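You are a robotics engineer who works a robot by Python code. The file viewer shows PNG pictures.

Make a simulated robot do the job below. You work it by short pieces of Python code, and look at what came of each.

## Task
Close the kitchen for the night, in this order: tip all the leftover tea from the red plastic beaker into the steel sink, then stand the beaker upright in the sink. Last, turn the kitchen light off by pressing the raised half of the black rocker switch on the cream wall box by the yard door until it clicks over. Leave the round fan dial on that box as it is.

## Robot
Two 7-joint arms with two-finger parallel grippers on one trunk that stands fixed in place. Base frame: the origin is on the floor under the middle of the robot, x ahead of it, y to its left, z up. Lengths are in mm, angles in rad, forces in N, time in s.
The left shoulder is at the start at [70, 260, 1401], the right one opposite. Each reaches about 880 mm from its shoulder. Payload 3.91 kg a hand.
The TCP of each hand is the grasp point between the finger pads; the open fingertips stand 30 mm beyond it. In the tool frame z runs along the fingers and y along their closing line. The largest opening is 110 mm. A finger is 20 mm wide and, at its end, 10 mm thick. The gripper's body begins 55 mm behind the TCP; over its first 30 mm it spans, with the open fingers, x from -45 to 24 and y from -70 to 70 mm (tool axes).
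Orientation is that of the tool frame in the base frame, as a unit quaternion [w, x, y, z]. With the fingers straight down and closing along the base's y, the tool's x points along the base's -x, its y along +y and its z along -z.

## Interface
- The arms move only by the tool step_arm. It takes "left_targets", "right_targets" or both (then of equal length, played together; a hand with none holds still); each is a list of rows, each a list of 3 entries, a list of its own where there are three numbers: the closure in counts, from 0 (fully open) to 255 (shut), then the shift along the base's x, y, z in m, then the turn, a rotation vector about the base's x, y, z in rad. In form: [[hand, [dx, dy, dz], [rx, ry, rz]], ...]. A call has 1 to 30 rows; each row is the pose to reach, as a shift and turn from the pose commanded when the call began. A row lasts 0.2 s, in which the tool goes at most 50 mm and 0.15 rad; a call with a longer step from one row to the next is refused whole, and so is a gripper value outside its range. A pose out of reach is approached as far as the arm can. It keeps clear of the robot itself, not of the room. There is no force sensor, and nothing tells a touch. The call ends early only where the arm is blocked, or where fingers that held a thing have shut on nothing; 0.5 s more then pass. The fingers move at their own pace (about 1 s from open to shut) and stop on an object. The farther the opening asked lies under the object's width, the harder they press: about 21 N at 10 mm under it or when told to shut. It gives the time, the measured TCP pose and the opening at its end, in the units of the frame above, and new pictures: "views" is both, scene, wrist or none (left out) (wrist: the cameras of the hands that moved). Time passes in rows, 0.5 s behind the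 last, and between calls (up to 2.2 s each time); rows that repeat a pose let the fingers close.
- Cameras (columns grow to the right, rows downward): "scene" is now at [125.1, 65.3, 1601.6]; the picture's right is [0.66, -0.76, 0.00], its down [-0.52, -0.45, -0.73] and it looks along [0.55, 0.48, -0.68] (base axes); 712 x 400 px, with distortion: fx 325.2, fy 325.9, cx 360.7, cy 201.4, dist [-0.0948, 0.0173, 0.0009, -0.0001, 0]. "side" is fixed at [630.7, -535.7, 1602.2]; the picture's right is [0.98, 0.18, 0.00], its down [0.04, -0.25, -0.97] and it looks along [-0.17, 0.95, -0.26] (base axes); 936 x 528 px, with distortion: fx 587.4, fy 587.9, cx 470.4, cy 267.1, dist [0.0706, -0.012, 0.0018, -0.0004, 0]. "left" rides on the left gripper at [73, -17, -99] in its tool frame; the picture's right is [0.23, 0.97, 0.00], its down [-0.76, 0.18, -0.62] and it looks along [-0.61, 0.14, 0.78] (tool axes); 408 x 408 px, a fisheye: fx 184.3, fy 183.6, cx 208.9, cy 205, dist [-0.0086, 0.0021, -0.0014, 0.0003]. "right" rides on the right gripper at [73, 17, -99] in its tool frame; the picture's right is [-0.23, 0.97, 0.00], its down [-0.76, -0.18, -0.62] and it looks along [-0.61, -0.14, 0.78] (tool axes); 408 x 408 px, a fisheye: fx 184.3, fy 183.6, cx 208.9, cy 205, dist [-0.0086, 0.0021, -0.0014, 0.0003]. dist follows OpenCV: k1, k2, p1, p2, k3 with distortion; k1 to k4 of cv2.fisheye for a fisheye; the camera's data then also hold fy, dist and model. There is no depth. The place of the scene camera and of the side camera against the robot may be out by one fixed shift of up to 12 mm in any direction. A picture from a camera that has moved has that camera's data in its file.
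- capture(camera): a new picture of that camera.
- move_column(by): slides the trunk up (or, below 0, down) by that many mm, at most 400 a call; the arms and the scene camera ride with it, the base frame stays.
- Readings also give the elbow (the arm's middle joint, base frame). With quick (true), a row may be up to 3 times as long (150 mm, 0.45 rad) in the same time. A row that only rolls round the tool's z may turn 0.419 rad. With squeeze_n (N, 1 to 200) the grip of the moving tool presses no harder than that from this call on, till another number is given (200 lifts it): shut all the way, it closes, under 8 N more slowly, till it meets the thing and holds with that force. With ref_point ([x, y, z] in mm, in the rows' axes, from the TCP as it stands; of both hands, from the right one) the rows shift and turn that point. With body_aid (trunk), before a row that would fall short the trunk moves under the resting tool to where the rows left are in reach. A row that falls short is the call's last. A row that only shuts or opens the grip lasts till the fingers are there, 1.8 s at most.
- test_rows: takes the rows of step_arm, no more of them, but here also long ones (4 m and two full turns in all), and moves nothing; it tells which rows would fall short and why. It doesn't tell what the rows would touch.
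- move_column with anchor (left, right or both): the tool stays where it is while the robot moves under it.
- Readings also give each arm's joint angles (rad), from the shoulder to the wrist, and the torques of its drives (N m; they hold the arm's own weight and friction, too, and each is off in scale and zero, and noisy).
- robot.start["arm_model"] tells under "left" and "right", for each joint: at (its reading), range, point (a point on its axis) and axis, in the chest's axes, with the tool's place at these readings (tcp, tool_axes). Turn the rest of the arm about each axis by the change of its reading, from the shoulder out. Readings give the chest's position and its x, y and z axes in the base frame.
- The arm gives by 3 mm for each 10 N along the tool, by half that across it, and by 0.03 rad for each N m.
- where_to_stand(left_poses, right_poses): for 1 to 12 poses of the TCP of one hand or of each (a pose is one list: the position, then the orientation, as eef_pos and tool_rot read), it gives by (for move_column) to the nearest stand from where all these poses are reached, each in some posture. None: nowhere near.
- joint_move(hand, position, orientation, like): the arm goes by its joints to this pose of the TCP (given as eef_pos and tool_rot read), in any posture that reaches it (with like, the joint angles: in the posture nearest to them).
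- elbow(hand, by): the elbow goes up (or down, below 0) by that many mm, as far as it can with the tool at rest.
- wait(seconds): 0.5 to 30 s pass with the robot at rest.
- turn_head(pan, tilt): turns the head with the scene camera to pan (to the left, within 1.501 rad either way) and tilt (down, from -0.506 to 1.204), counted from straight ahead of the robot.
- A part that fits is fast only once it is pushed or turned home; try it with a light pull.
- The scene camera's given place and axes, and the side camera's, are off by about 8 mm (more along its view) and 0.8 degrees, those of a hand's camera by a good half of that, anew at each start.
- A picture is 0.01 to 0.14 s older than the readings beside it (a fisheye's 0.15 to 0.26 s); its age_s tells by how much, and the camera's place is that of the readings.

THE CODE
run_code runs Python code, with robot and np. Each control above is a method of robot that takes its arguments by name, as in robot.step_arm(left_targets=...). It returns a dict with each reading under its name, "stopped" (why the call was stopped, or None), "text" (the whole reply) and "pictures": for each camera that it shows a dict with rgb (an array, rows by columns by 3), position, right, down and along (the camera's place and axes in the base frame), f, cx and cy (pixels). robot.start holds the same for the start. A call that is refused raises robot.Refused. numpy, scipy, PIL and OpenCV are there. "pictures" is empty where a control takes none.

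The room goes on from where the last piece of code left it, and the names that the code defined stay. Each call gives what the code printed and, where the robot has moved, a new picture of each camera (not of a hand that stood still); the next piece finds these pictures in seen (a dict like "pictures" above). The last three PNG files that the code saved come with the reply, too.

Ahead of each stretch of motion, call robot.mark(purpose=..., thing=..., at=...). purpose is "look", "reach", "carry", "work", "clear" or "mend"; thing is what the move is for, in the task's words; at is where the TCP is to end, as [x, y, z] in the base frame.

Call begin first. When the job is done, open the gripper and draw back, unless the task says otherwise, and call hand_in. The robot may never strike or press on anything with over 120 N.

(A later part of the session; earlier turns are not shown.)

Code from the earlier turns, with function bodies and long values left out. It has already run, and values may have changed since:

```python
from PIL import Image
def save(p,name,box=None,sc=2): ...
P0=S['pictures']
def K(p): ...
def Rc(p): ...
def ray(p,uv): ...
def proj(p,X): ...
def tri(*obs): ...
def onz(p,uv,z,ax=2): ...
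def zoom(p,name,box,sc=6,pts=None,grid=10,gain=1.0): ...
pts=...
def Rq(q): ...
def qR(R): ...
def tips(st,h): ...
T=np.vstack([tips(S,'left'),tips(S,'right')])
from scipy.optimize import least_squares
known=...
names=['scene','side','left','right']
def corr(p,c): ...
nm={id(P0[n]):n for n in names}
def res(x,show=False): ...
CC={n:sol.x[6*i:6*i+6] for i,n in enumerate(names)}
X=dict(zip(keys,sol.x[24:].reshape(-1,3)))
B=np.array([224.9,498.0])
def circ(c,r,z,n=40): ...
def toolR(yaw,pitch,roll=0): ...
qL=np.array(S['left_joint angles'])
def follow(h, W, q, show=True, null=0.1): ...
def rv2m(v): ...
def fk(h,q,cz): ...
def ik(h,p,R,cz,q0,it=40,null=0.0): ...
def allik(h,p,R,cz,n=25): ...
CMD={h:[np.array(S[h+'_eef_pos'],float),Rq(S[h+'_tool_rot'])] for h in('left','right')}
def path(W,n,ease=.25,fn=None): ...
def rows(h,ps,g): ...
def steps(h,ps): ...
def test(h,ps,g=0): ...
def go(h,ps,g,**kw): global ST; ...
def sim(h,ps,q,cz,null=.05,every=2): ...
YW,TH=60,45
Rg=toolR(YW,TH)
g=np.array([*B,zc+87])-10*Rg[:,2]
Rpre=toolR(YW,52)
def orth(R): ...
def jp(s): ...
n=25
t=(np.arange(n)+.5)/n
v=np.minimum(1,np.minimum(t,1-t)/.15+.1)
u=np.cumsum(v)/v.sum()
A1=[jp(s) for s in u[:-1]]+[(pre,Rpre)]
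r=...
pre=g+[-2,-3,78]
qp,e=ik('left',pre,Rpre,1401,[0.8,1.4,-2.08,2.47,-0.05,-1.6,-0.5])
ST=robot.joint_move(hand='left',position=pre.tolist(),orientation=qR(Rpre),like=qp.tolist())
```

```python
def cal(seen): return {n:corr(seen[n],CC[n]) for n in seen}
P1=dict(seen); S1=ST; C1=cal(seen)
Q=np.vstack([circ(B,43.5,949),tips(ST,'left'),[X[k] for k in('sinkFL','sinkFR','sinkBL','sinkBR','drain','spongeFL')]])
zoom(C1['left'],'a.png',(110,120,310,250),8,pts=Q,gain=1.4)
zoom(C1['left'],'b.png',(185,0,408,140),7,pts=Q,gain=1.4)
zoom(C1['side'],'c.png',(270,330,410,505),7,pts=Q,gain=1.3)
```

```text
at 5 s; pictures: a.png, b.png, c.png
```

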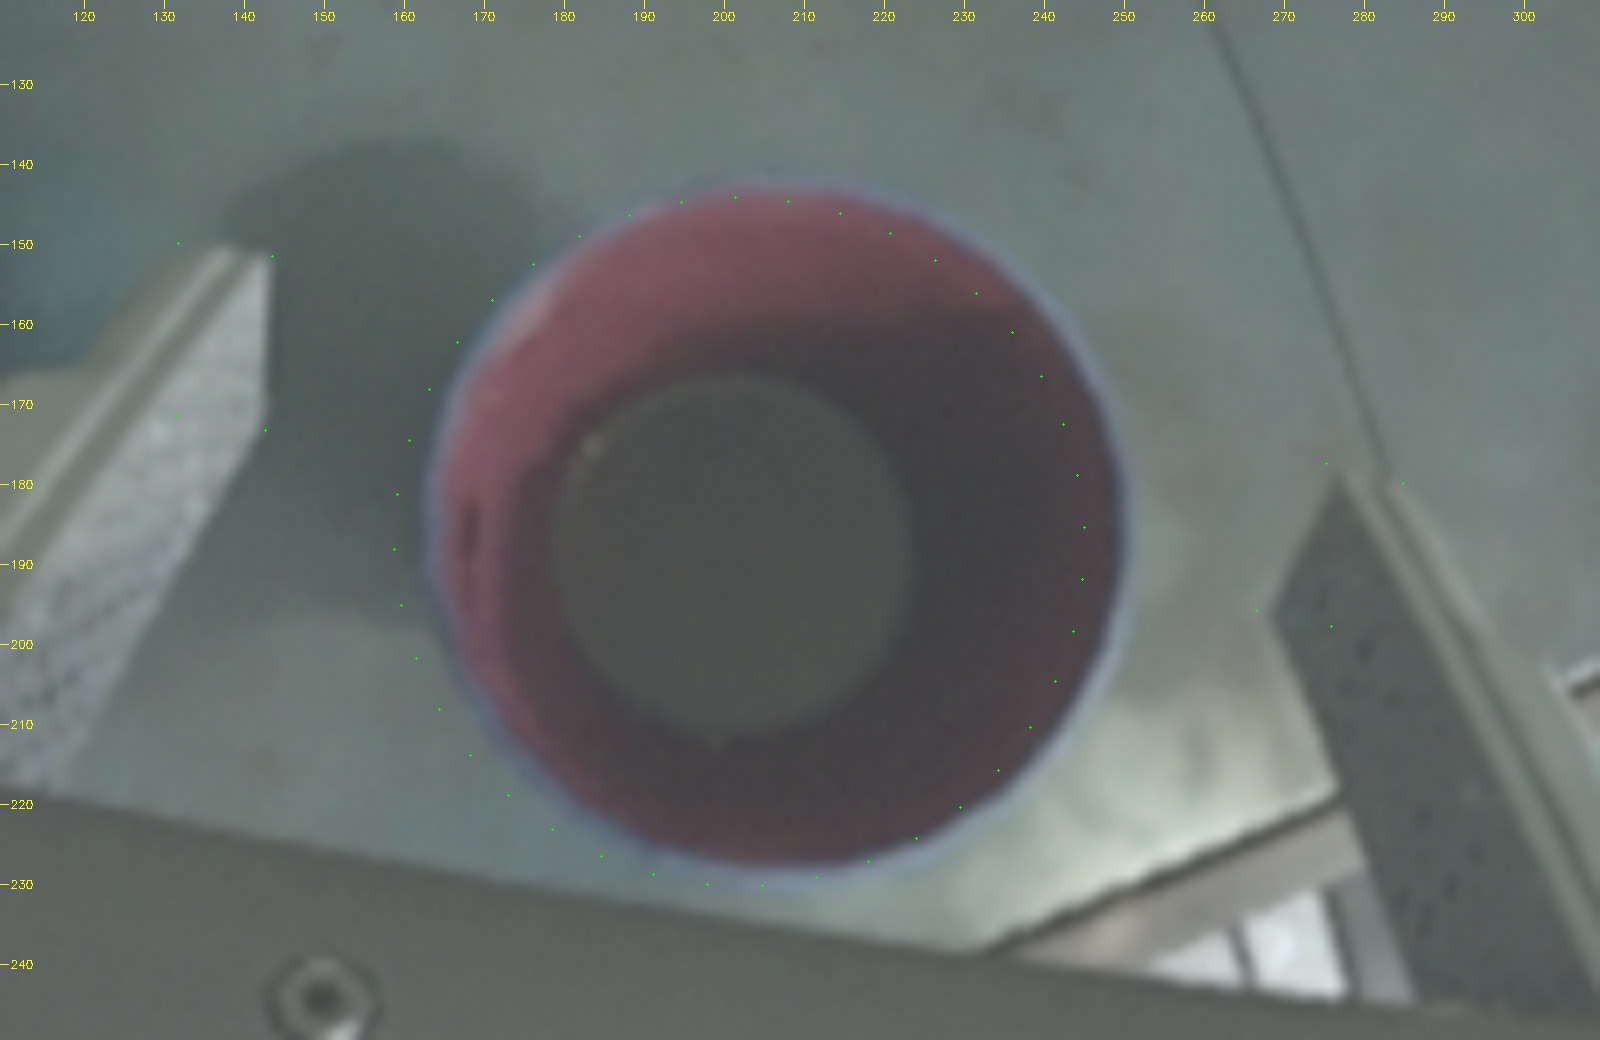

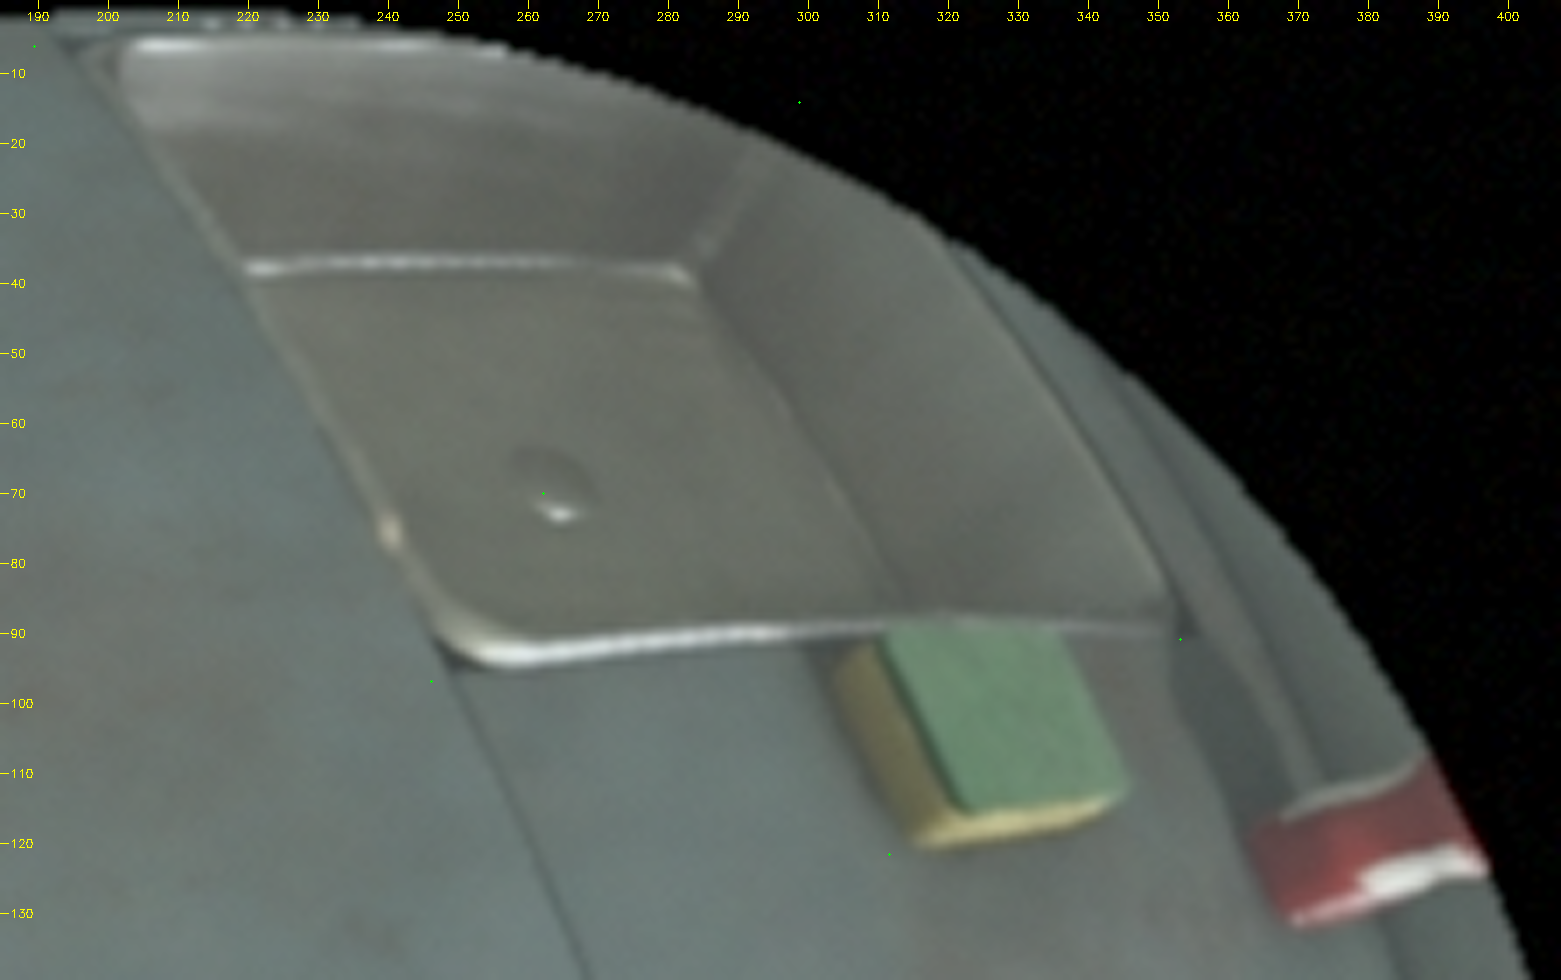

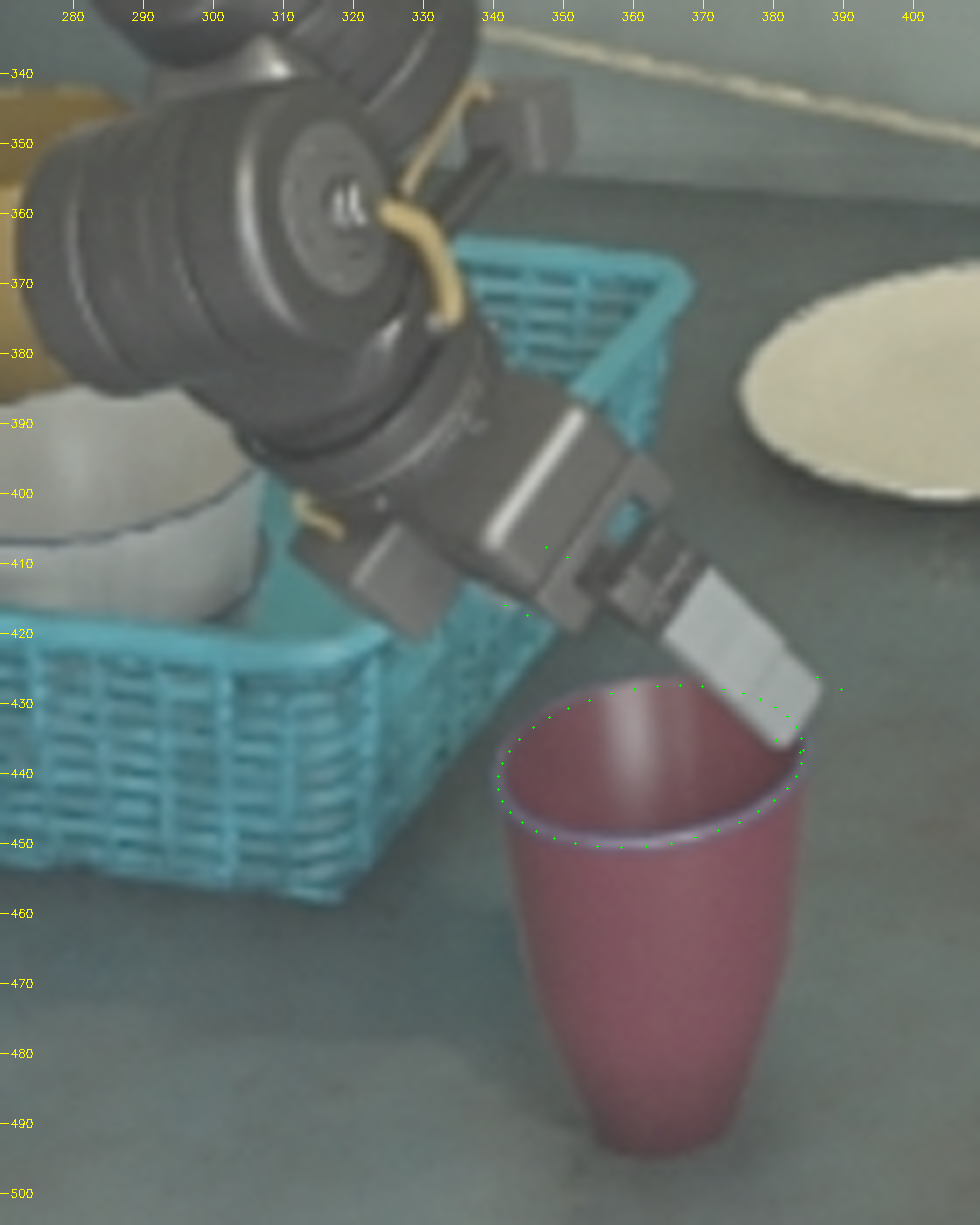

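```python
# general bundle adjustment
V={'sc0':('scene',P0['scene']),'sd':('side',P0['side']),'l0':('left',P0['left']),'r0':('right',P0['right']),'l1':('left',P1['left'])}
vn={'scene':'sc0','side':'sd','left':'l0','right':'r0'}
OB={k:[(vn[nm[id(p)]],uv) for p,uv in v] for k,v in pts.items()}
KN=[(vn[n],T[j],uv) for n in known for j,uv in known[n]]
T1=tips(S1,'left'); KN+=[('l1',T1[j],uv) for j,uv in known['left']]
for k,uv in {'sinkFL':(249,95.5),'sinkBL':(192.5,5.5),'sinkFR':(355.5,90.5),'drain':(263.3,68.7),'spongeFL':(315.5,121),'beakertop':(206.8,185.9)}.items(): OB[k].append(('l1',uv))
OB.pop('floorBR'); OB.pop('plate')
def BA(show=True):
    global CV,X,CC
    keys=list(OB); vs=list(V); nv=len(vs)
    X0=np.array([X[k] if k in X else tri(*[(corr(V[v][1],CC[V[v][0]]),uv) for v,uv in OB[k]])[0] for k in keys])
    def un(x):
        cc={n:x[6*i:6*i+6] for i,n in enumerate(names)}; dv=x[24:24+6*nv].reshape(-1,6)
        return cc,dv,{v:corr(V[v][1],cc[V[v][0]]+dv[i]) for i,v in enumerate(vs)},dict(zip(keys,x[24+6*nv:].reshape(-1,3)))
    def res(x):
        cc,dv,C,XX=un(x); r=[]
        for i,n in enumerate(names):
            sp,sa=(11,.012) if i<2 else (4,.007); r+=list(cc[n][:3]/sp)+list(cc[n][3:]/sa)
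        r+=list((dv/[.6,.6,.6,.003,.003,.003]).ravel())
        for v in vs:
            a=[(XX[k],uv,.7) for k in keys for vv,uv in OB[k] if vv==v]+[(P,uv,np.hypot(.6,.7*C[v]['f']/np.linalg.norm(P-C[v]['position']))) for vv,P,uv in KN if vv==v]
            r+=list(((proj(C[v],[b[0] for b in a])-[b[1] for b in a])/np.array([b[2] for b in a])[:,None]).ravel())
        for k in('sinkBL','sinkBR','sinkFR','spongeFL'): r.append((XX[k][2]-XX['sinkFL'][2])/1.5)
        r.append((XX['boxBR'][2]-XX['boxBL'][2])/1.5); r.append((XX['boxTR'][2]-XX['boxTL'][2])/1.5)
        return np.array(r)
    x0=np.r_[np.concatenate([CC[n] for n in names]),np.zeros(6*nv),X0.ravel()]
    s=least_squares(res,x0,x_scale=np.r_[np.tile([1,1,1,.001,.001,.001],4+nv),np.ones(X0.size)],loss='soft_l1',max_nfev=40)
    CC,dv,CV,X=un(s.x); print('rms',np.sqrt(np.mean(s.fun**2)))
    if show:
        for k in keys: print(k,X[k].round(1),[(v,(proj(CV[v],X[k])[0]-uv).round(1).tolist()) for v,uv in OB[k]])
        print({n:c.round(3) for n,c in CC.items()})
BA()
```

```text
rms 0.4695935129527595
sinkFL [380.5 638.2 837.7] [('sc0', [0.3, 0.0]), ('sd', [-0.0, -0.8]), ('l0', [0.2, -0.1]), ('r0', [0.2, -0.4]), ('l1', [0.2, 0.2])]
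sinkBL [381.3 992.6 838.1] [('sc0', [0.0, 0.4]), ('sd', [0.5, 0.4]), ('l0', [-0.1, -0.1]), ('l1', [-0.4, -0.7])]
sinkBR [779.4 994.1 837.7] [('sc0', [-0.0, -0.4]), ('sd', [-0.1, 0.3])]
sinkFR [773.  639.6 837.6] [('sc0', [-0.3, 0.1]), ('l0', [-0.4, 0.2]), ('l1', [0.1, -0.0])]
beakertop [228.4 497.4 950. ] [('sc0', [-0.1, -0.4]), ('sd', [-0.0, 0.1]), ('l0', [0.0, -0.4]), ('r0', [-0.4, 0.4]), ('l1', [-0.0, 0.0])]
bottletop [ 758.   527.7 1061.2] [('sc0', [0.0, -0.1]), ('sd', [-0.2, 0.3]), ('l0', [0.1, 1.2])]
spongeFL [514.  560.  838.2] [('sc0', [0.2, 0.4]), ('sd', [0.5, -0.3]), ('l0', [-0.0, -0.1]), ('l1', [-0.6, 0.2])]
drain [575.6 812.8 683.9] [('sc0', [0.2, 0.2]), ('l0', [0.7, -0.4]), ('r0', [1.4, 0.3]), ('l1', [0.1, 0.2])]
tap1 [ 510.3  924.9 1141.2] [('sc0', [0.1, -0.1]), ('sd', [-0.1, 0.1]), ('l0', [0.1, 0.0])]
tap2 [ 660.   875.2 1030. ] [('sc0', [0.0, -0.7]), ('sd', [-0.2, 0.4])]
tap1wall [ 511.  1146.8 1190.6] [('sc0', [-0.1, -0.0]), ('sd', [-0.1, 0.2]), ('l0', [-0.0, 0.5])]
tap2wall [ 659.7 1139.9 1083.9] [('sc0', [-0.0, -0.2]), ('sd', [-0.1, 0.2]), ('l0', [-0.0, -0.0])]
tap1handle [ 437.5  985.7 1234.1] [('sc0', [-0.1, 0.6]), ('sd', [0.2, -0.5]), ('l0', [-0.1, 0.1])]
tap2handle [ 587.1  938.8 1123.6] [('sc0', [-0.3, 0.6]), ('sd', [0.2, -0.3]), ('l0', [-0.4, 0.2])]
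dial [ 784.   261.4 1352. ] [('sc0', [-0.0, 0.2]), ('sd', [0.0, -0.1])]
lever [ 781.8  157.5 1361.8] [('sc0', [-0.0, 0.1]), ('sd', [0.0, -0.1])]
boxBR [ 809.3  110.9 1293.3] [('sc0', [-0.0, -0.1]), ('sd', [-0.0, 0.1])]
boxBL [ 809.4  322.8 1293.1] [('sc0', [0.0, -0.2]), ('sd', [-0.1, 0.1])]
boxTL [ 809.8  322.4 1405.2] [('sc0', [-0.1, 0.5]), ('sd', [0.1, -0.1])]
boxTR [ 809.   110.6 1404.6] [('sc0', [0.1, -0.1]), ('sd', [-0.0, -0.1])]
plateBR [ 806.3  146.  1333.3] [('sc0', [-0.0, 0.0]), ('sd', [0.0, -0.0])]
plateTL [ 805.   167.5 1365.7] [('sc0', [0.0, -0.3]), ('sd', [-0.1, 0.2])]
{'scene': array([-15.698,  -1.257,  15.349,  -0.002,  -0.004,  -0.011]), 'side': array([-5.289,  7.833, 11.946,  0.003,  0.007, -0.002]), 'left': array([ 0.551,  2.559,  0.01 , -0.008, -0.005,  0.01 ]), 'right': array([-4.652,  0.229,  4.184, -0.003,  0.011,  0.008])}
at 5 s; pictures: none, as the robot has not moved
```

```python
B=X['beakertop'][:2].copy(); zc=837.5
g=np.array([*B,922.])-10*Rg[:,2]
A2=path([[*pre,YW,52,0],[*(g+[0,0,45]),YW,48,0],[*g,YW,TH,0]],7,ease=.35)
A3=path([[*g,YW,TH,0],[*(g+[8,10,45]),YW,TH,0],[350,630,1000,56,TH,0],[520,790,1000,50,TH,0]],18,ease=.3)
r=robot.test_rows(left_targets=rows('left',A2+A3,0)); print(steps('left',A2+A3),r['text'])
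sim('left',A2+A3,np.array(ST['left_joint angles']),1401)
if 'every row is in reach' in r['text']:
    robot.mark(purpose='reach',thing='red plastic beaker',at=g.round(1).tolist())
    go('left',A2+[A2[-1]]*2,[0]*8+[255])
```

```text
(np.float64(33.6), 0.029) every row is in reach
0 [ 220.  489. 1003.] [ 0.71  1.44 -1.94  2.46 -0.07 -1.58 -0.51] 0.000 [ 112.  632. 1336.]
2 [225. 491. 978.] [ 0.69  1.36 -1.91  2.38 -0.25 -1.63 -0.31] 0.000 [ 130.  624. 1311.]
4 [225. 491. 946.] [ 0.65  1.26 -1.91  2.27 -0.4  -1.66 -0.12] 0.000 [ 150.  611. 1280.]
6 [225. 491. 929.] [ 0.64  1.21 -1.91  2.21 -0.46 -1.67 -0.04] 0.000 [ 157.  604. 1265.]
8 [227. 494. 948.] [ 0.62  1.26 -1.86  2.27 -0.43 -1.68 -0.12] 0.000 [ 146.  611. 1279.]
10 [242. 512. 981.] [ 0.63  1.38 -1.79  2.33 -0.33 -1.61 -0.29] 0.000 [ 125.  626. 1315.]
12 [285. 560. 994.] [ 0.53  1.49 -1.65  2.24  0.13 -1.4  -0.82] 0.000 [  99.  635. 1347.]
14 [330. 609. 999.] [ 0.48  1.51 -1.32  2.09 -0.48 -1.18 -0.45] 0.000 [ 102.  636. 1357.]
16 [ 377.  657. 1000.] [ 0.53  1.49 -1.28  1.89 -0.44 -0.99 -0.61] 0.000 [ 107.  635. 1355.]
18 [ 425.  704. 1000.] [ 0.59  1.44 -1.23  1.66 -0.43 -0.82 -0.75] 0.000 [ 122.  631. 1341.]
20 [ 473.  748. 1000.] [ 0.66  1.35 -1.19  1.39 -0.43 -0.65 -0.92] 0.000 [ 147.  623. 1320.]
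22 [ 506.  777. 1000.] [ 0.73  1.26 -1.17  1.17 -0.44 -0.53 -1.05] 0.000 [ 173.  612. 1303.]
24 [ 520.  790. 1000.] [ 0.76  1.22 -1.17  1.06 -0.44 -0.47 -1.11] 0.000 [ 187.  605. 1296.]
time_s: 7.5
left_eef_pos: [225.1, 492.2, 929.5]
left_tool_rot: [-0.19, 0.801, 0.463, 0.33]
left_gripper_width: 84.0
left_joint angles: [0.742, 1.201, -2.056, 2.22, -0.393, -1.662, -0.049]
left_joint torques: [8.46, 6.56, 1.99, 5.17, 0.04, -0.31, 0.0]
left_elbow: [168.8, 601.4, 1270.0]
right_eef_pos: [311.2, 57.7, 1545.4]
right_tool_rot: [0.0, 0.0, 1.0, -0.001]
right_gripper_width: 110.0
right_joint angles: [2.878, -0.112, -1.847, 1.532, -1.012, 1.307, -2.848]
right_joint torques: [8.44, 8.98, 1.74, -7.03, -0.06, 0.07, 0.04]
right_elbow: [175.0, -187.3, 1758.2]
left joints allow a turn about the tool's z of: [2.967, -3.142]
trunk travel left (down, up): [-911.0, 29.0]
chest position: [-0.2, 0.6, 1400.2]
chest axes: [[1.0, 0.0, 0.0], [0.0, 1.0, -0.0001], [0.0, 0.0001, 1.0]]
head pan, tilt: [0.714, 0.752]
err [0.2 0.9 0.4] [-0.004  0.001  0.001] None
at 8 s; pictures: scene, left, side
```

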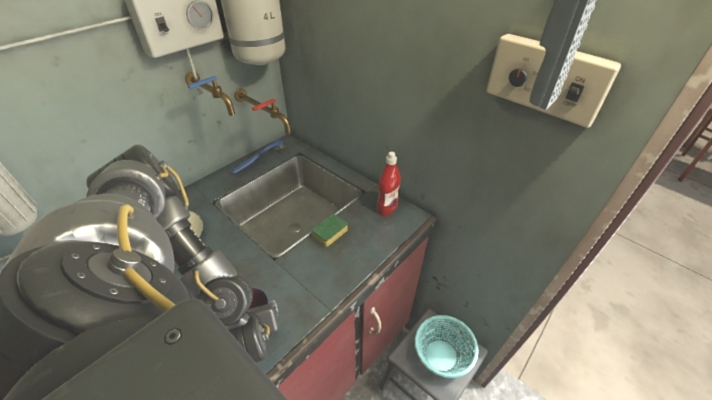

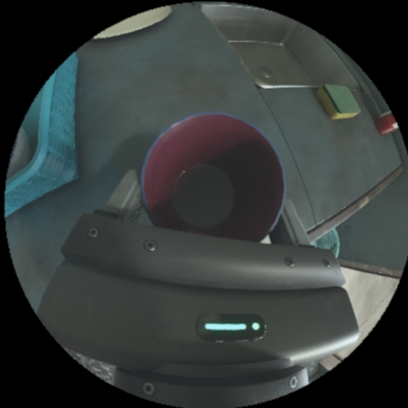

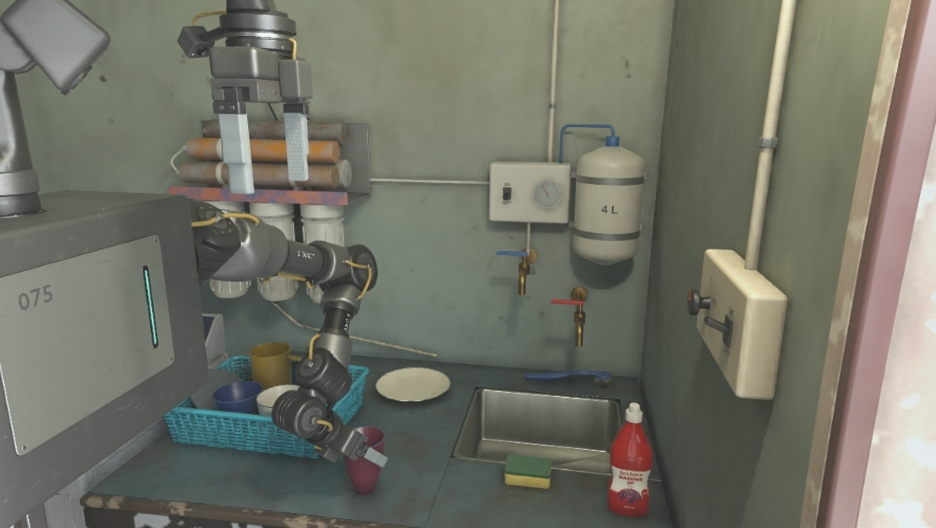

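```python
P2=dict(seen); S2=ST
ut=Rg.T@np.array([0,0,1.]); ct=np.array([0,0,10.])
def lip(p,R):
    u=R@ut; d=np.array([0,0,-1.])+u*u[2]; d=d/max(np.linalg.norm(d),1e-6)
    return (p+R@ct+28*u+44*d).round(0),round(float(np.degrees(np.arccos(np.clip(u[2],-1,1))))),(p+R@ct-84.5*u).round(0)
A3=path([[*g,YW,TH,0],[*(g+[6,8,40]),YW,TH,0],[350,630,992,56,TH,0],[470,745,980,52,TH,0],[530,790,945,50,TH,0]],18,ease=.3)
Wp=[[530,790,945,50,TH,0],[535,792,925,50,34,-70],[538,792,912,50,22,-120],[540,792,910,50,13,-160]]
A4=path(Wp,26,ease=.15)
test('left',A3+A4[2::3]+[A4[-1]],255); print(steps('left',A3+A4))
q=sim('left',A3,np.array(ST['left_joint angles']),1401,every=4); sim('left',A4,q,1401,every=4)
for p,R in A4[::2]+[A4[-1]]: print(lip(p,R),'cam',(p+R@[73,-17,-99]).round(0),'wrist',(p+R@[0,0,-190]).round(0))
C2=cal(P2); zoom(C2['side'],'a.png',(270,380,410,505),8,pts=np.vstack([circ(B,44,950),circ(B,21,zc)]),gain=1.3)
zoom(C2['left'],'b.png',(110,90,320,260),6,pts=circ(B,44,950),gain=1.4)
```

```text
(np.float64(34.6), 0.374) every row is in reach
(np.float64(34.6), 0.125)
0 [225. 492. 936.] [ 0.73  1.21 -2.03  2.24 -0.38 -1.67 -0.08] 0.000 [ 165.  605. 1274.]
4 [266. 540. 984.] [ 0.78  1.43 -1.87  2.27 -0.31 -1.49 -0.36] 0.000 [ 121.  630. 1335.]
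5 [289. 565. 988.] [ 0.53  1.47 -1.51  2.21 -0.4  -1.37 -0.39] 0.001 [ 106.  633. 1342.]
8 [360. 641. 992.] [ 0.61  1.49 -1.43  1.94 -0.4  -1.06 -0.57] 0.000 [ 108.  635. 1354.]
12 [460. 736. 982.] [ 0.72  1.35 -1.35  1.43 -0.37 -0.68 -0.85] 0.000 [ 149.  623. 1321.]
16 [525. 787. 948.] [ 0.79  1.11 -1.34  0.88 -0.32 -0.39 -1.07] 0.000 [ 214.  585. 1269.]
17 [530. 790. 945.] [ 0.8   1.08 -1.34  0.83 -0.32 -0.36 -1.09] 0.000 [ 221.  580. 1264.]
0 [530. 790. 945.] [ 0.79  1.08 -1.33  0.83 -0.31 -0.37 -1.07] 0.000 [ 221.  580. 1263.]
4 [532. 791. 938.] [ 0.69  1.05 -1.19  0.81 -0.24 -0.41 -0.77] 0.000 [ 214.  575. 1246.]
8 [534. 792. 930.] [ 0.57  1.01 -1.01  0.79 -0.1  -0.44 -0.43] 0.000 [ 206.  565. 1221.]
12 [536. 792. 922.] [ 0.48  0.93 -0.84  0.74  0.06 -0.43 -0.13] 0.000 [ 201.  549. 1192.]
16 [537. 792. 914.] [ 0.43  0.8  -0.67  0.61  0.26 -0.33  0.13] 0.000 [ 207.  519. 1160.]
20 [539. 792. 911.] [ 0.47  0.67 -0.49  0.39  0.4  -0.11  0.41] 0.000 [ 234.  483. 1141.]
24 [540. 792. 910.] [ 0.58  0.55  0.4   0.18  0.18  0.35 -0.07] 0.000 [ 268.  469. 1154.]
25 [540. 792. 910.] [ 0.59  0.55  0.5   0.18  0.13  0.37 -0.15] 0.000 [ 267.  470. 1154.]
(array([496., 818., 965.]), 1, array([536., 795., 853.])) cam [ 503.  788. 1066.] wrist [ 443.  687. 1078.]
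(array([493., 817., 957.]), 7, array([545., 791., 851.])) cam [ 493.  791. 1060.] wrist [ 443.  685. 1073.]
(array([490., 815., 944.]), 18, array([561., 787., 851.])) cam [ 475.  794. 1048.] wrist [ 441.  683. 1065.]
(array([488., 812., 931.]), 29, array([577., 786., 853.])) cam [ 458.  794. 1033.] wrist [ 439.  679. 1055.]
(array([488., 808., 917.]), 40, array([592., 787., 859.])) cam [ 443.  790. 1014.] wrist [ 437.  676. 1045.]
(array([491., 804., 904.]), 51, array([605., 790., 867.])) cam [431. 783. 993.] wrist [ 434.  672. 1034.]
(array([496., 800., 891.]), 62, array([616., 796., 877.])) cam [423. 774. 970.] wrist [ 432.  668. 1022.]
(array([503., 797., 879.]), 73, array([623., 802., 888.])) cam [419. 763. 945.] wrist [ 429.  664. 1008.]
(array([511., 795., 869.]), 84, array([627., 810., 901.])) cam [420. 752. 920.] wrist [427. 660. 994.]
(array([521., 794., 862.]), 95, array([626., 818., 916.])) cam [426. 740. 899.] wrist [424. 657. 982.]
(array([530., 794., 858.]), 105, array([622., 826., 930.])) cam [436. 729. 881.] wrist [423. 654. 971.]
(array([539., 796., 856.]), 114, array([614., 835., 942.])) cam [449. 719. 867.] wrist [422. 652. 960.]
(array([543., 797., 856.]), 118, array([609., 840., 948.])) cam [459. 712. 861.] wrist [421. 650. 954.]
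(array([544., 798., 856.]), 119, array([607., 841., 949.])) cam [460. 711. 860.] wrist [421. 650. 953.]
at 8 s; pictures: scene, side, a.png, b.png
```

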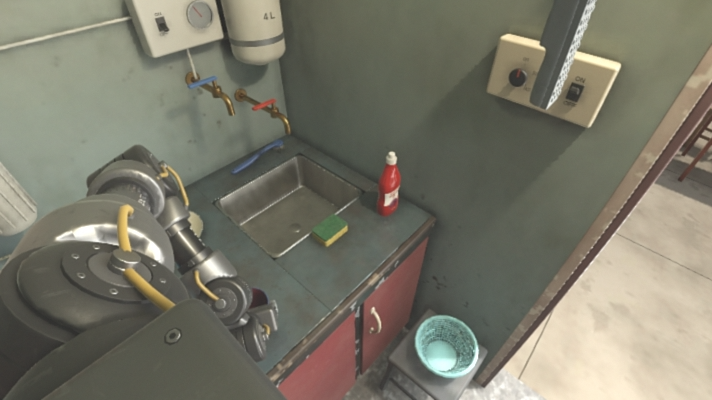

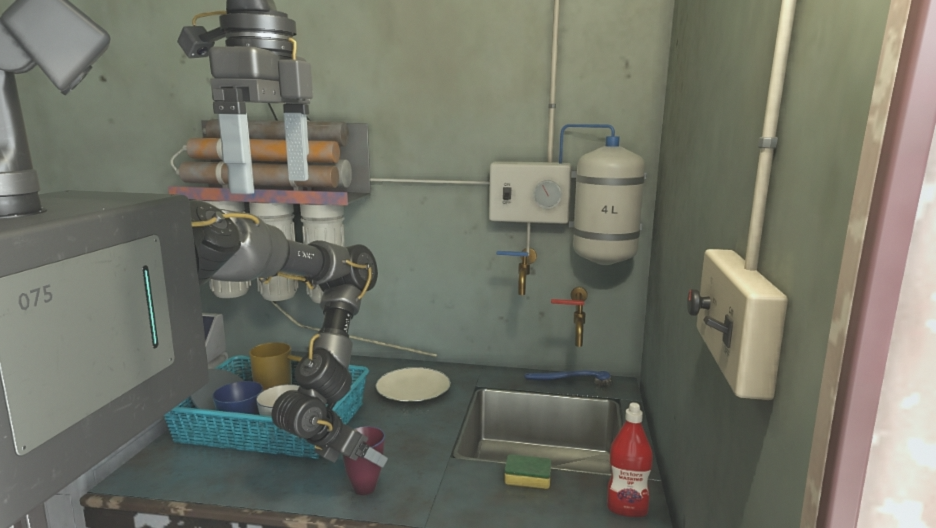

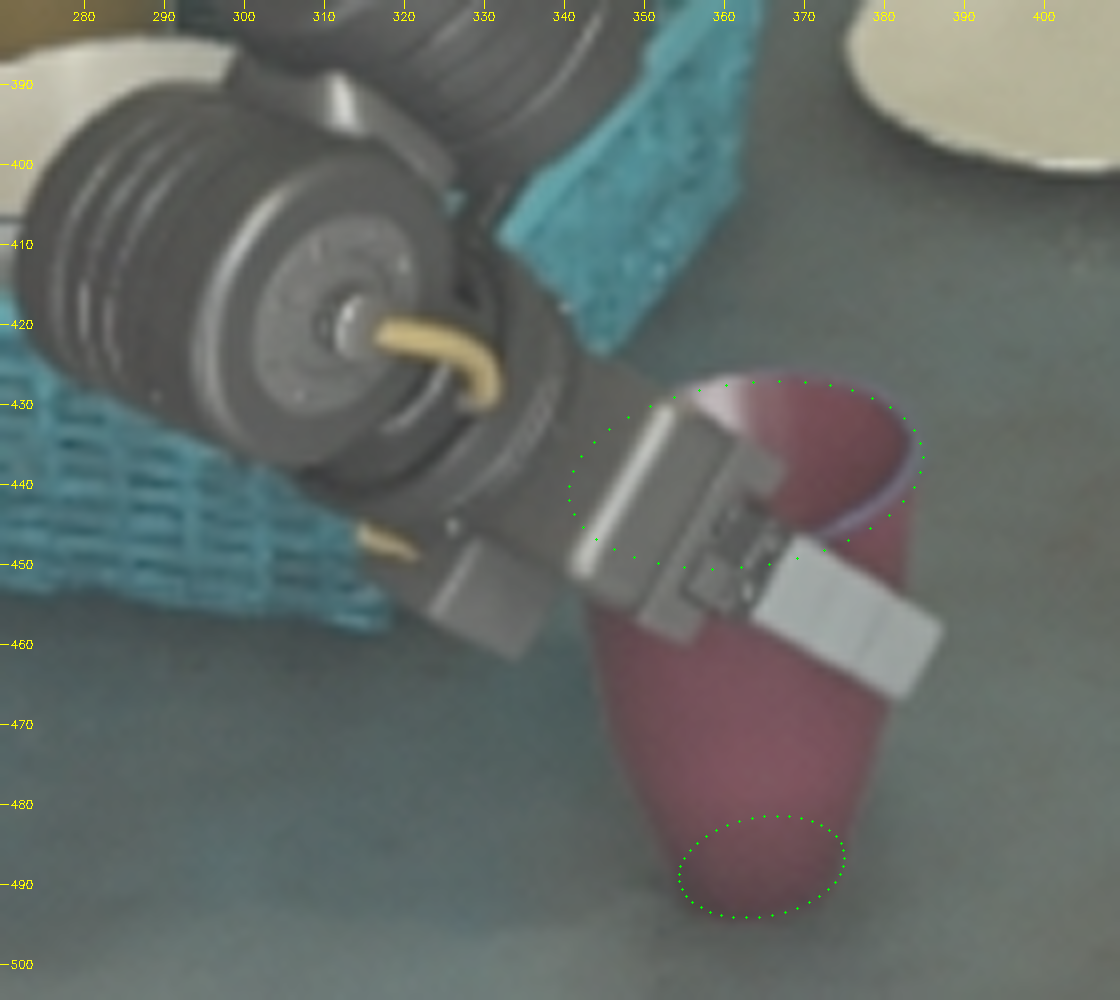

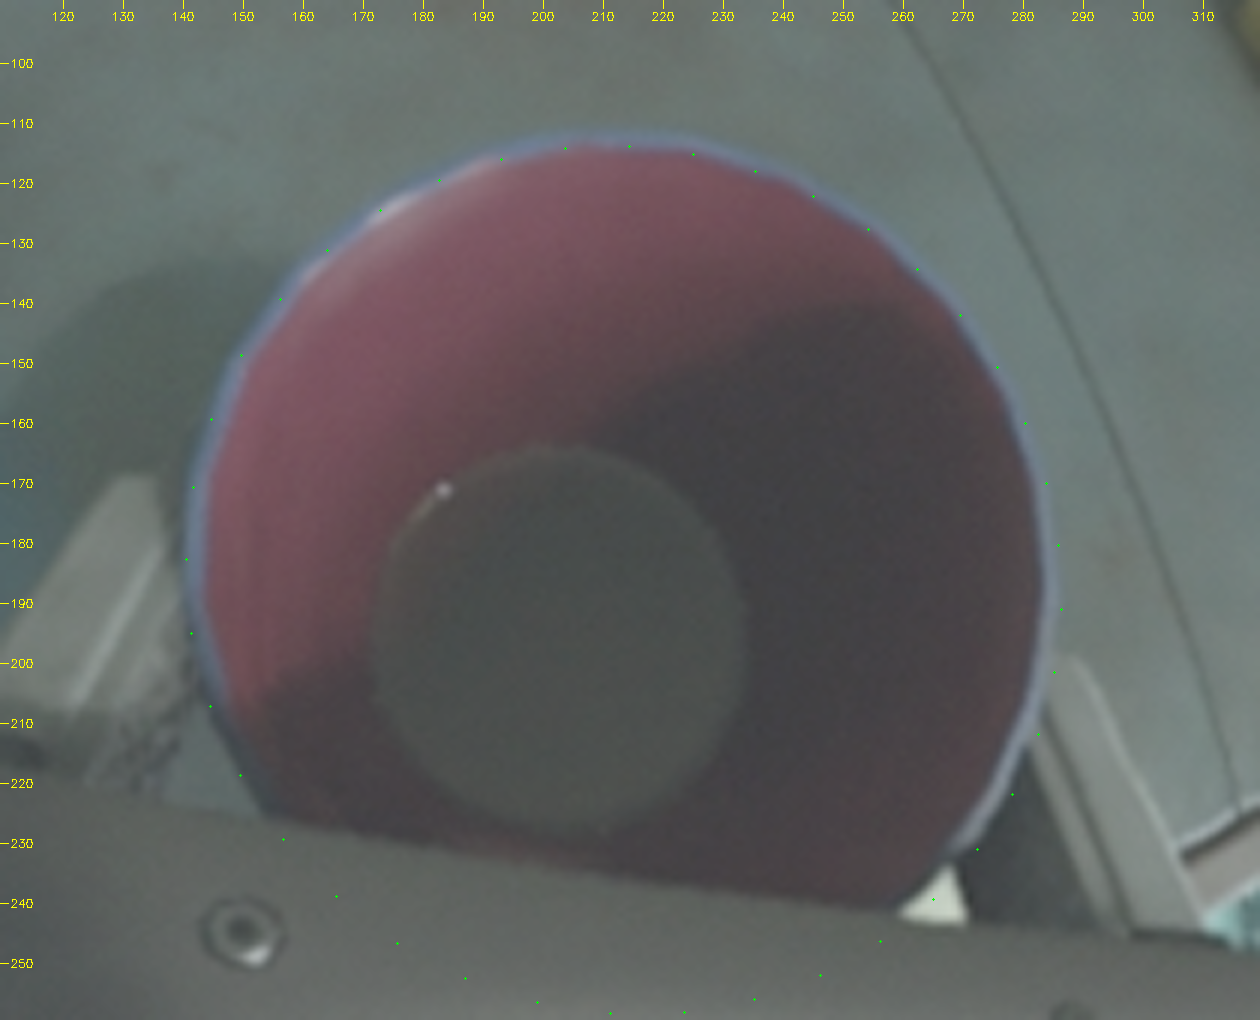

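```python
A3=path([[*g,YW,TH,0],[*(g+[6,8,40]),YW,TH,0],[350,625,995,56,TH,0],[555,795,1005,50,TH,0]],19,ease=.3)
r=robot.test_rows(left_targets=rows('left',A3,255)); print(steps('left',A3),r['text'])
def column(by,**kw):
    global ST
    z0=ST['trunk travel left (down, up)'][1]
    ST=robot.move_column(by=by,**kw); print(ST['text']); dz=z0-ST['trunk travel left (down, up)'][1]
    for h in CMD:
        if kw.get('anchor') not in (h,'both'): CMD[h][0]=CMD[h][0]+[0,0,dz]
        print(h,'err',(np.array(ST[h+'_eef_pos'])-CMD[h][0]).round(1))
if 'every row is in reach' in r['text']:
    robot.mark(purpose='carry',thing='red plastic beaker',at=[555,795,920])
    go('left',A3,255,views='wrist'); P3=ST['pictures']; S3=ST
    if not ST['stopped'] and 80<ST['left_gripper_width']<88 and np.linalg.norm(np.array(ST['left_eef_pos'])-[555,795,1005])<5:
        column(-85)
```

```text
(np.float64(33.7), 0.015) every row is in reach
time_s: 13.2
left_eef_pos: [554.6, 795.4, 1004.8]
left_tool_rot: [-0.16, 0.837, 0.391, 0.349]
left_gripper_width: 84.0
left_joint angles: [0.623, 1.066, -0.675, 0.885, -0.478, -0.538, -1.482]
left_joint torques: [20.85, 11.52, 6.72, 2.76, 1.25, 0.06, -0.04]
left_elbow: [206.3, 580.8, 1253.5]
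right_eef_pos: [311.3, 58.3, 1545.4]
right_tool_rot: [0.0, 0.0, 1.0, -0.001]
right_gripper_width: 110.0
right_joint angles: [2.878, -0.112, -1.845, 1.534, -1.012, 1.306, -2.847]
right_joint torques: [8.1, 8.88, 1.65, -6.93, -0.08, 0.03, 0.05]
right_elbow: [175.0, -187.3, 1758.2]
left joints allow a turn about the tool's z of: [2.443, -6.283]
trunk travel left (down, up): [-911.0, 29.0]
chest position: [-0.2, 1.0, 1400.6]
chest axes: [[1.0, 0.0, -0.0001], [0.0, 1.0, -0.0005], [0.0001, 0.0005, 1.0]]
head pan, tilt: [0.714, 0.752]
err [-0.4  0.4 -0.2] [-0.001 -0.005 -0.001] None
time_s: 14.8
left_eef_pos: [552.1, 795.1, 919.6]
left_tool_rot: [-0.161, 0.836, 0.392, 0.349]
left_gripper_width: 84.0
left_joint angles: [0.621, 1.065, -0.665, 0.885, -0.478, -0.541, -1.489]
left_joint torques: [19.92, 11.6, 6.75, 2.46, 1.28, 0.03, -0.02]
left_elbow: [204.9, 581.8, 1166.1]
right_eef_pos: [310.8, 59.6, 1461.7]
right_tool_rot: [0.0, 0.0, 1.0, -0.002]
right_gripper_width: 110.0
right_joint angles: [2.88, -0.112, -1.847, 1.532, -1.011, 1.309, -2.847]
right_joint torques: [7.69, 9.4, 2.01, -6.74, -0.14, -0.03, 0.1]
right_elbow: [174.1, -191.2, 1672.2]
trunk travel left (down, up): [-826.0, 114.0]
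chest position: [-0.4, 0.2, 1316.4]
chest axes: [[1.0, 0.0, 0.0003], [0.0, 1.0, -0.0004], [-0.0003, 0.0004, 1.0]]
head pan, tilt: [0.714, 0.752]
left err [-2.9  0.1 -0.4]
right err [-0.4  1.6  1.2]
at 15 s; pictures: scene, right, left, side
```

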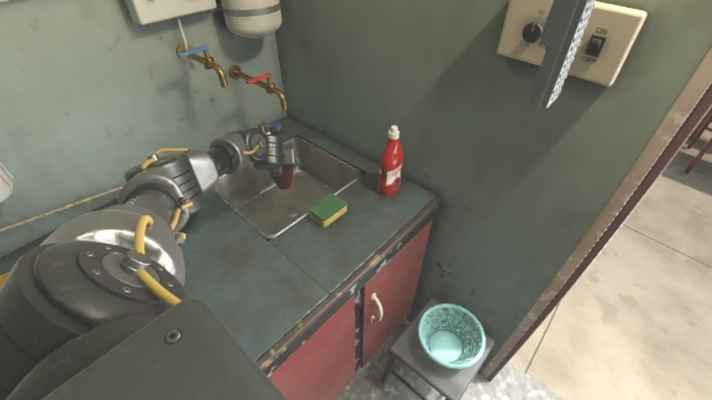

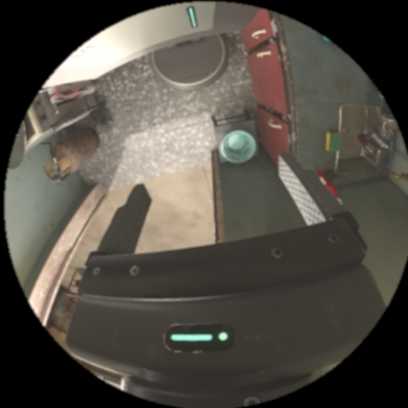

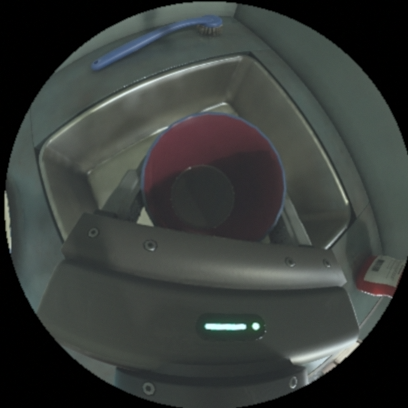

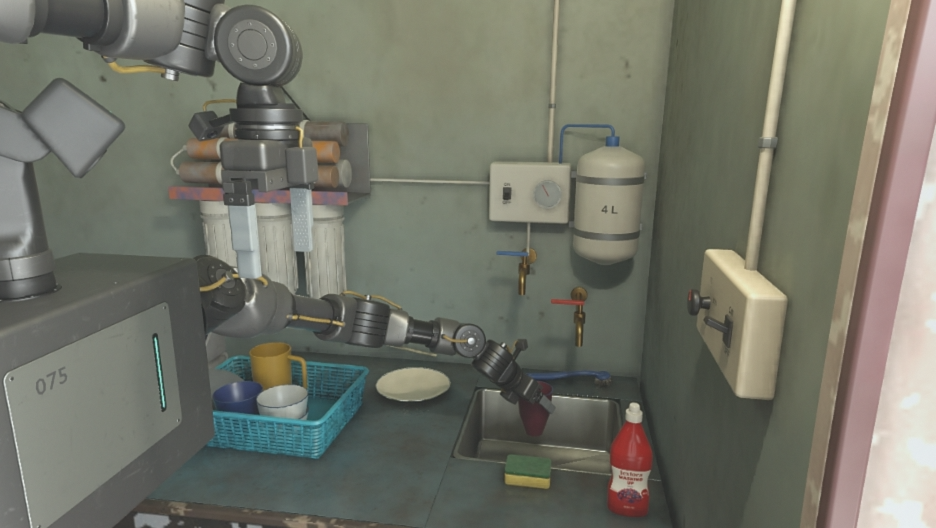

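```python
P4=dict(seen); S4=ST
Wp=[[555,795,920,50,TH,0],[562,797,913,50,34,-70],[562,797,908,50,23,-120],[557,797,908,50,13,-160]]
A4=path(Wp,27,ease=.15)
r=robot.test_rows(left_targets=rows('left',A4,255)); print(steps('left',A4),r['text'])
sim('left',A4,np.array(ST['left_joint angles']),1316,every=4)
for p,R in A4[::3]+[A4[-1]]: print(lip(p,R),'cam',(p+R@[73,-17,-99]).round(0),'wrist',(p+R@[0,0,-190]).round(0))
if 'every row is in reach' in r['text']:
    robot.mark(purpose='work',thing='tip the leftover tea from the red plastic beaker into the steel sink',at=[557,797,908])
    go('left',A4+[A4[-1]]*3,255)
```

```text
(np.float64(1.2), 0.12) every row is in reach
0 [555. 795. 920.] [ 0.63  1.06 -0.66  0.87 -0.48 -0.55 -1.48] 0.000 [ 208.  580. 1166.]
4 [558. 796. 918.] [ 0.55  1.02 -0.53  0.89 -0.39 -0.58 -1.22] 0.000 [ 202.  575. 1150.]
8 [561. 797. 915.] [ 0.45  0.96 -0.37  0.91 -0.24 -0.61 -0.92] 0.000 [ 194.  563. 1125.]
12 [562. 797. 912.] [ 0.37  0.87 -0.2   0.93 -0.07 -0.59 -0.68] 0.000 [ 188.  546. 1096.]
16 [562. 797. 909.] [ 0.33  0.76 -0.04  0.92  0.1  -0.51 -0.46] 0.000 [ 189.  520. 1067.]
20 [561. 797. 908.] [ 0.33  0.65  0.14  0.88  0.2  -0.36 -0.24] 0.000 [ 196.  492. 1043.]
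24 [558. 797. 908.] [ 0.35  0.55  0.31  0.85  0.23 -0.18 -0.01] 0.000 [ 205.  467. 1028.]
26 [557. 797. 908.] [ 0.35  0.54  0.35  0.84  0.23 -0.15  0.04] 0.000 [ 207.  463. 1026.]
(array([521., 823., 940.]), 1, array([561., 800., 828.])) cam [ 528.  793. 1041.] wrist [ 469.  692. 1054.]
(array([518., 821., 930.]), 12, array([578., 794., 829.])) cam [ 511.  798. 1034.] wrist [ 468.  689. 1048.]
(array([515., 817., 915.]), 27, array([602., 791., 835.])) cam [ 487.  799. 1017.] wrist [ 466.  685. 1038.]
(array([516., 812., 899.]), 43, array([624., 793., 847.])) cam [466. 793. 994.] wrist [ 463.  680. 1027.]
(array([521., 806., 883.]), 59, array([640., 799., 863.])) cam [451. 781. 965.] wrist [ 459.  674. 1015.]
(array([529., 801., 869.]), 75, array([649., 809., 883.])) cam [444. 766. 933.] wrist [ 454.  669. 1000.]
(array([541., 799., 860.]), 91, array([651., 820., 905.])) cam [448. 749. 903.] wrist [450. 664. 984.]
(array([553., 799., 855.]), 105, array([643., 833., 927.])) cam [459. 733. 878.] wrist [445. 659. 969.]
(array([560., 802., 854.]), 117, array([629., 843., 944.])) cam [473. 719. 861.] wrist [439. 656. 955.]
(array([561., 803., 854.]), 119, array([624., 846., 947.])) cam [477. 716. 858.] wrist [438. 655. 951.]
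time_s: 21.0
left_eef_pos: [556.2, 795.0, 906.1]
left_tool_rot: [0.508, -0.204, 0.757, 0.357]
left_gripper_width: 83.9
left_joint angles: [0.344, 0.539, 0.339, 0.855, 0.236, -0.159, 0.044]
left_joint torques: [19.07, 10.51, 2.49, 9.29, 0.64, 0.87, -0.04]
left_elbow: [206.0, 466.1, 1023.5]
right_eef_pos: [311.2, 58.4, 1459.9]
right_tool_rot: [0.0, 0.0, 1.0, -0.001]
right_gripper_width: 110.0
right_joint angles: [2.878, -0.112, -1.845, 1.536, -1.011, 1.306, -2.845]
right_joint torques: [8.24, 9.27, 1.8, -7.01, -0.09, 0.07, 0.06]
right_elbow: [173.1, -190.0, 1674.2]
left joints allow a turn about the tool's z of: [5.411, -5.236]
trunk travel left (down, up): [-826.0, 114.0]
chest position: [0.1, 0.0, 1316.4]
chest axes: [[1.0, 0.0, -0.0002], [0.0, 1.0, -0.0003], [0.0002, 0.0003, 1.0]]
head pan, tilt: [0.714, 0.752]
err [-0.8 -2.  -1.9] [-0.003  0.003  0.003] None
at 21 s; pictures: scene, left, side
```

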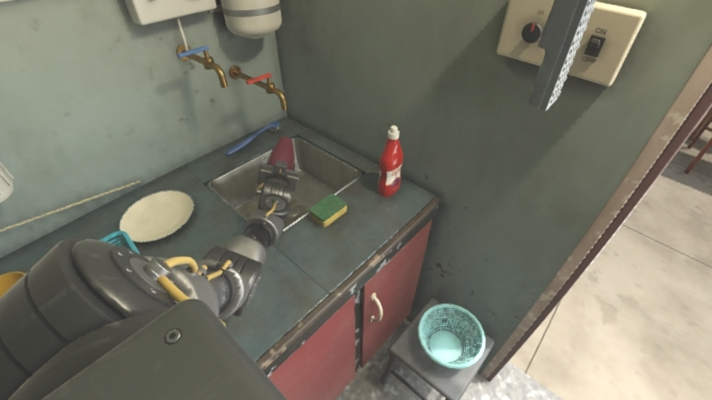

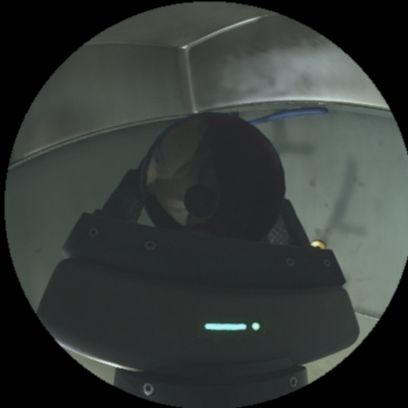

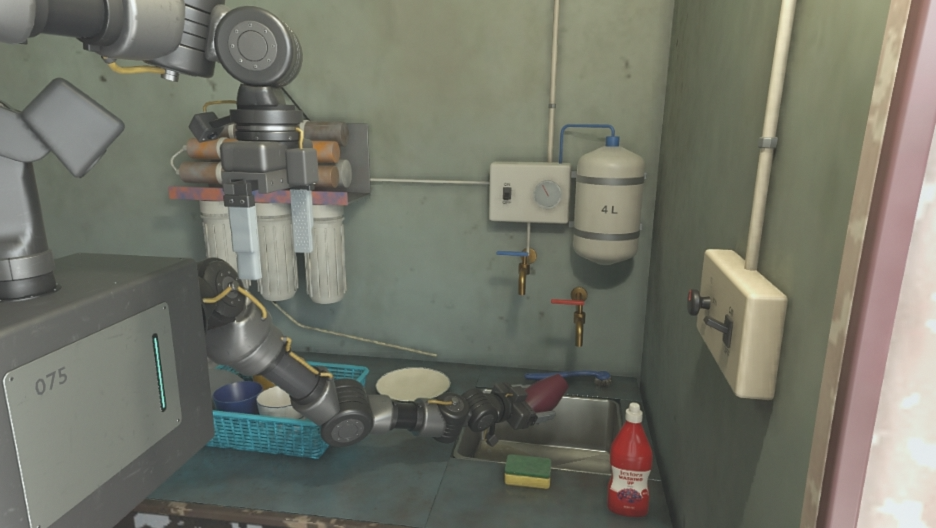

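```python
P5=dict(seen); S5=ST
a=zoom(P5['left'],None,(110,0,330,260),4,gain=2.0,grid=20); b=zoom(P5['side'],None,(460,360,630,490),8,gain=1.4,grid=20)
Image.fromarray(np.hstack([a,b])).save('a.png')
a=zoom(P4['scene'],None,(200,120,370,250),6,gain=1.3,grid=20); b=zoom(P5['scene'],None,(200,120,370,250),6,gain=1.3,grid=20)
Image.fromarray(np.hstack([a,b])).save('b.png')
def rect(x0,x1,y0,y1,z,n=25):
    a=np.linspace(0,1,n); return np.array([[x0+(x1-x0)*s,y,z] for s in a for y in(y0,y1)]+[[x,y0+(y1-y0)*s,z] for s in a for x in(x0,x1)])
Q=np.vstack([rect(380.5,775,638.5,993,zc),rect(395,760,653,978,687)])
zoom(cal(P4)['left'],'c.png',(20,10,390,290),4,gain=1.3,grid=20,pts=Q)
```

```text
at 21 s; pictures: c.png
```

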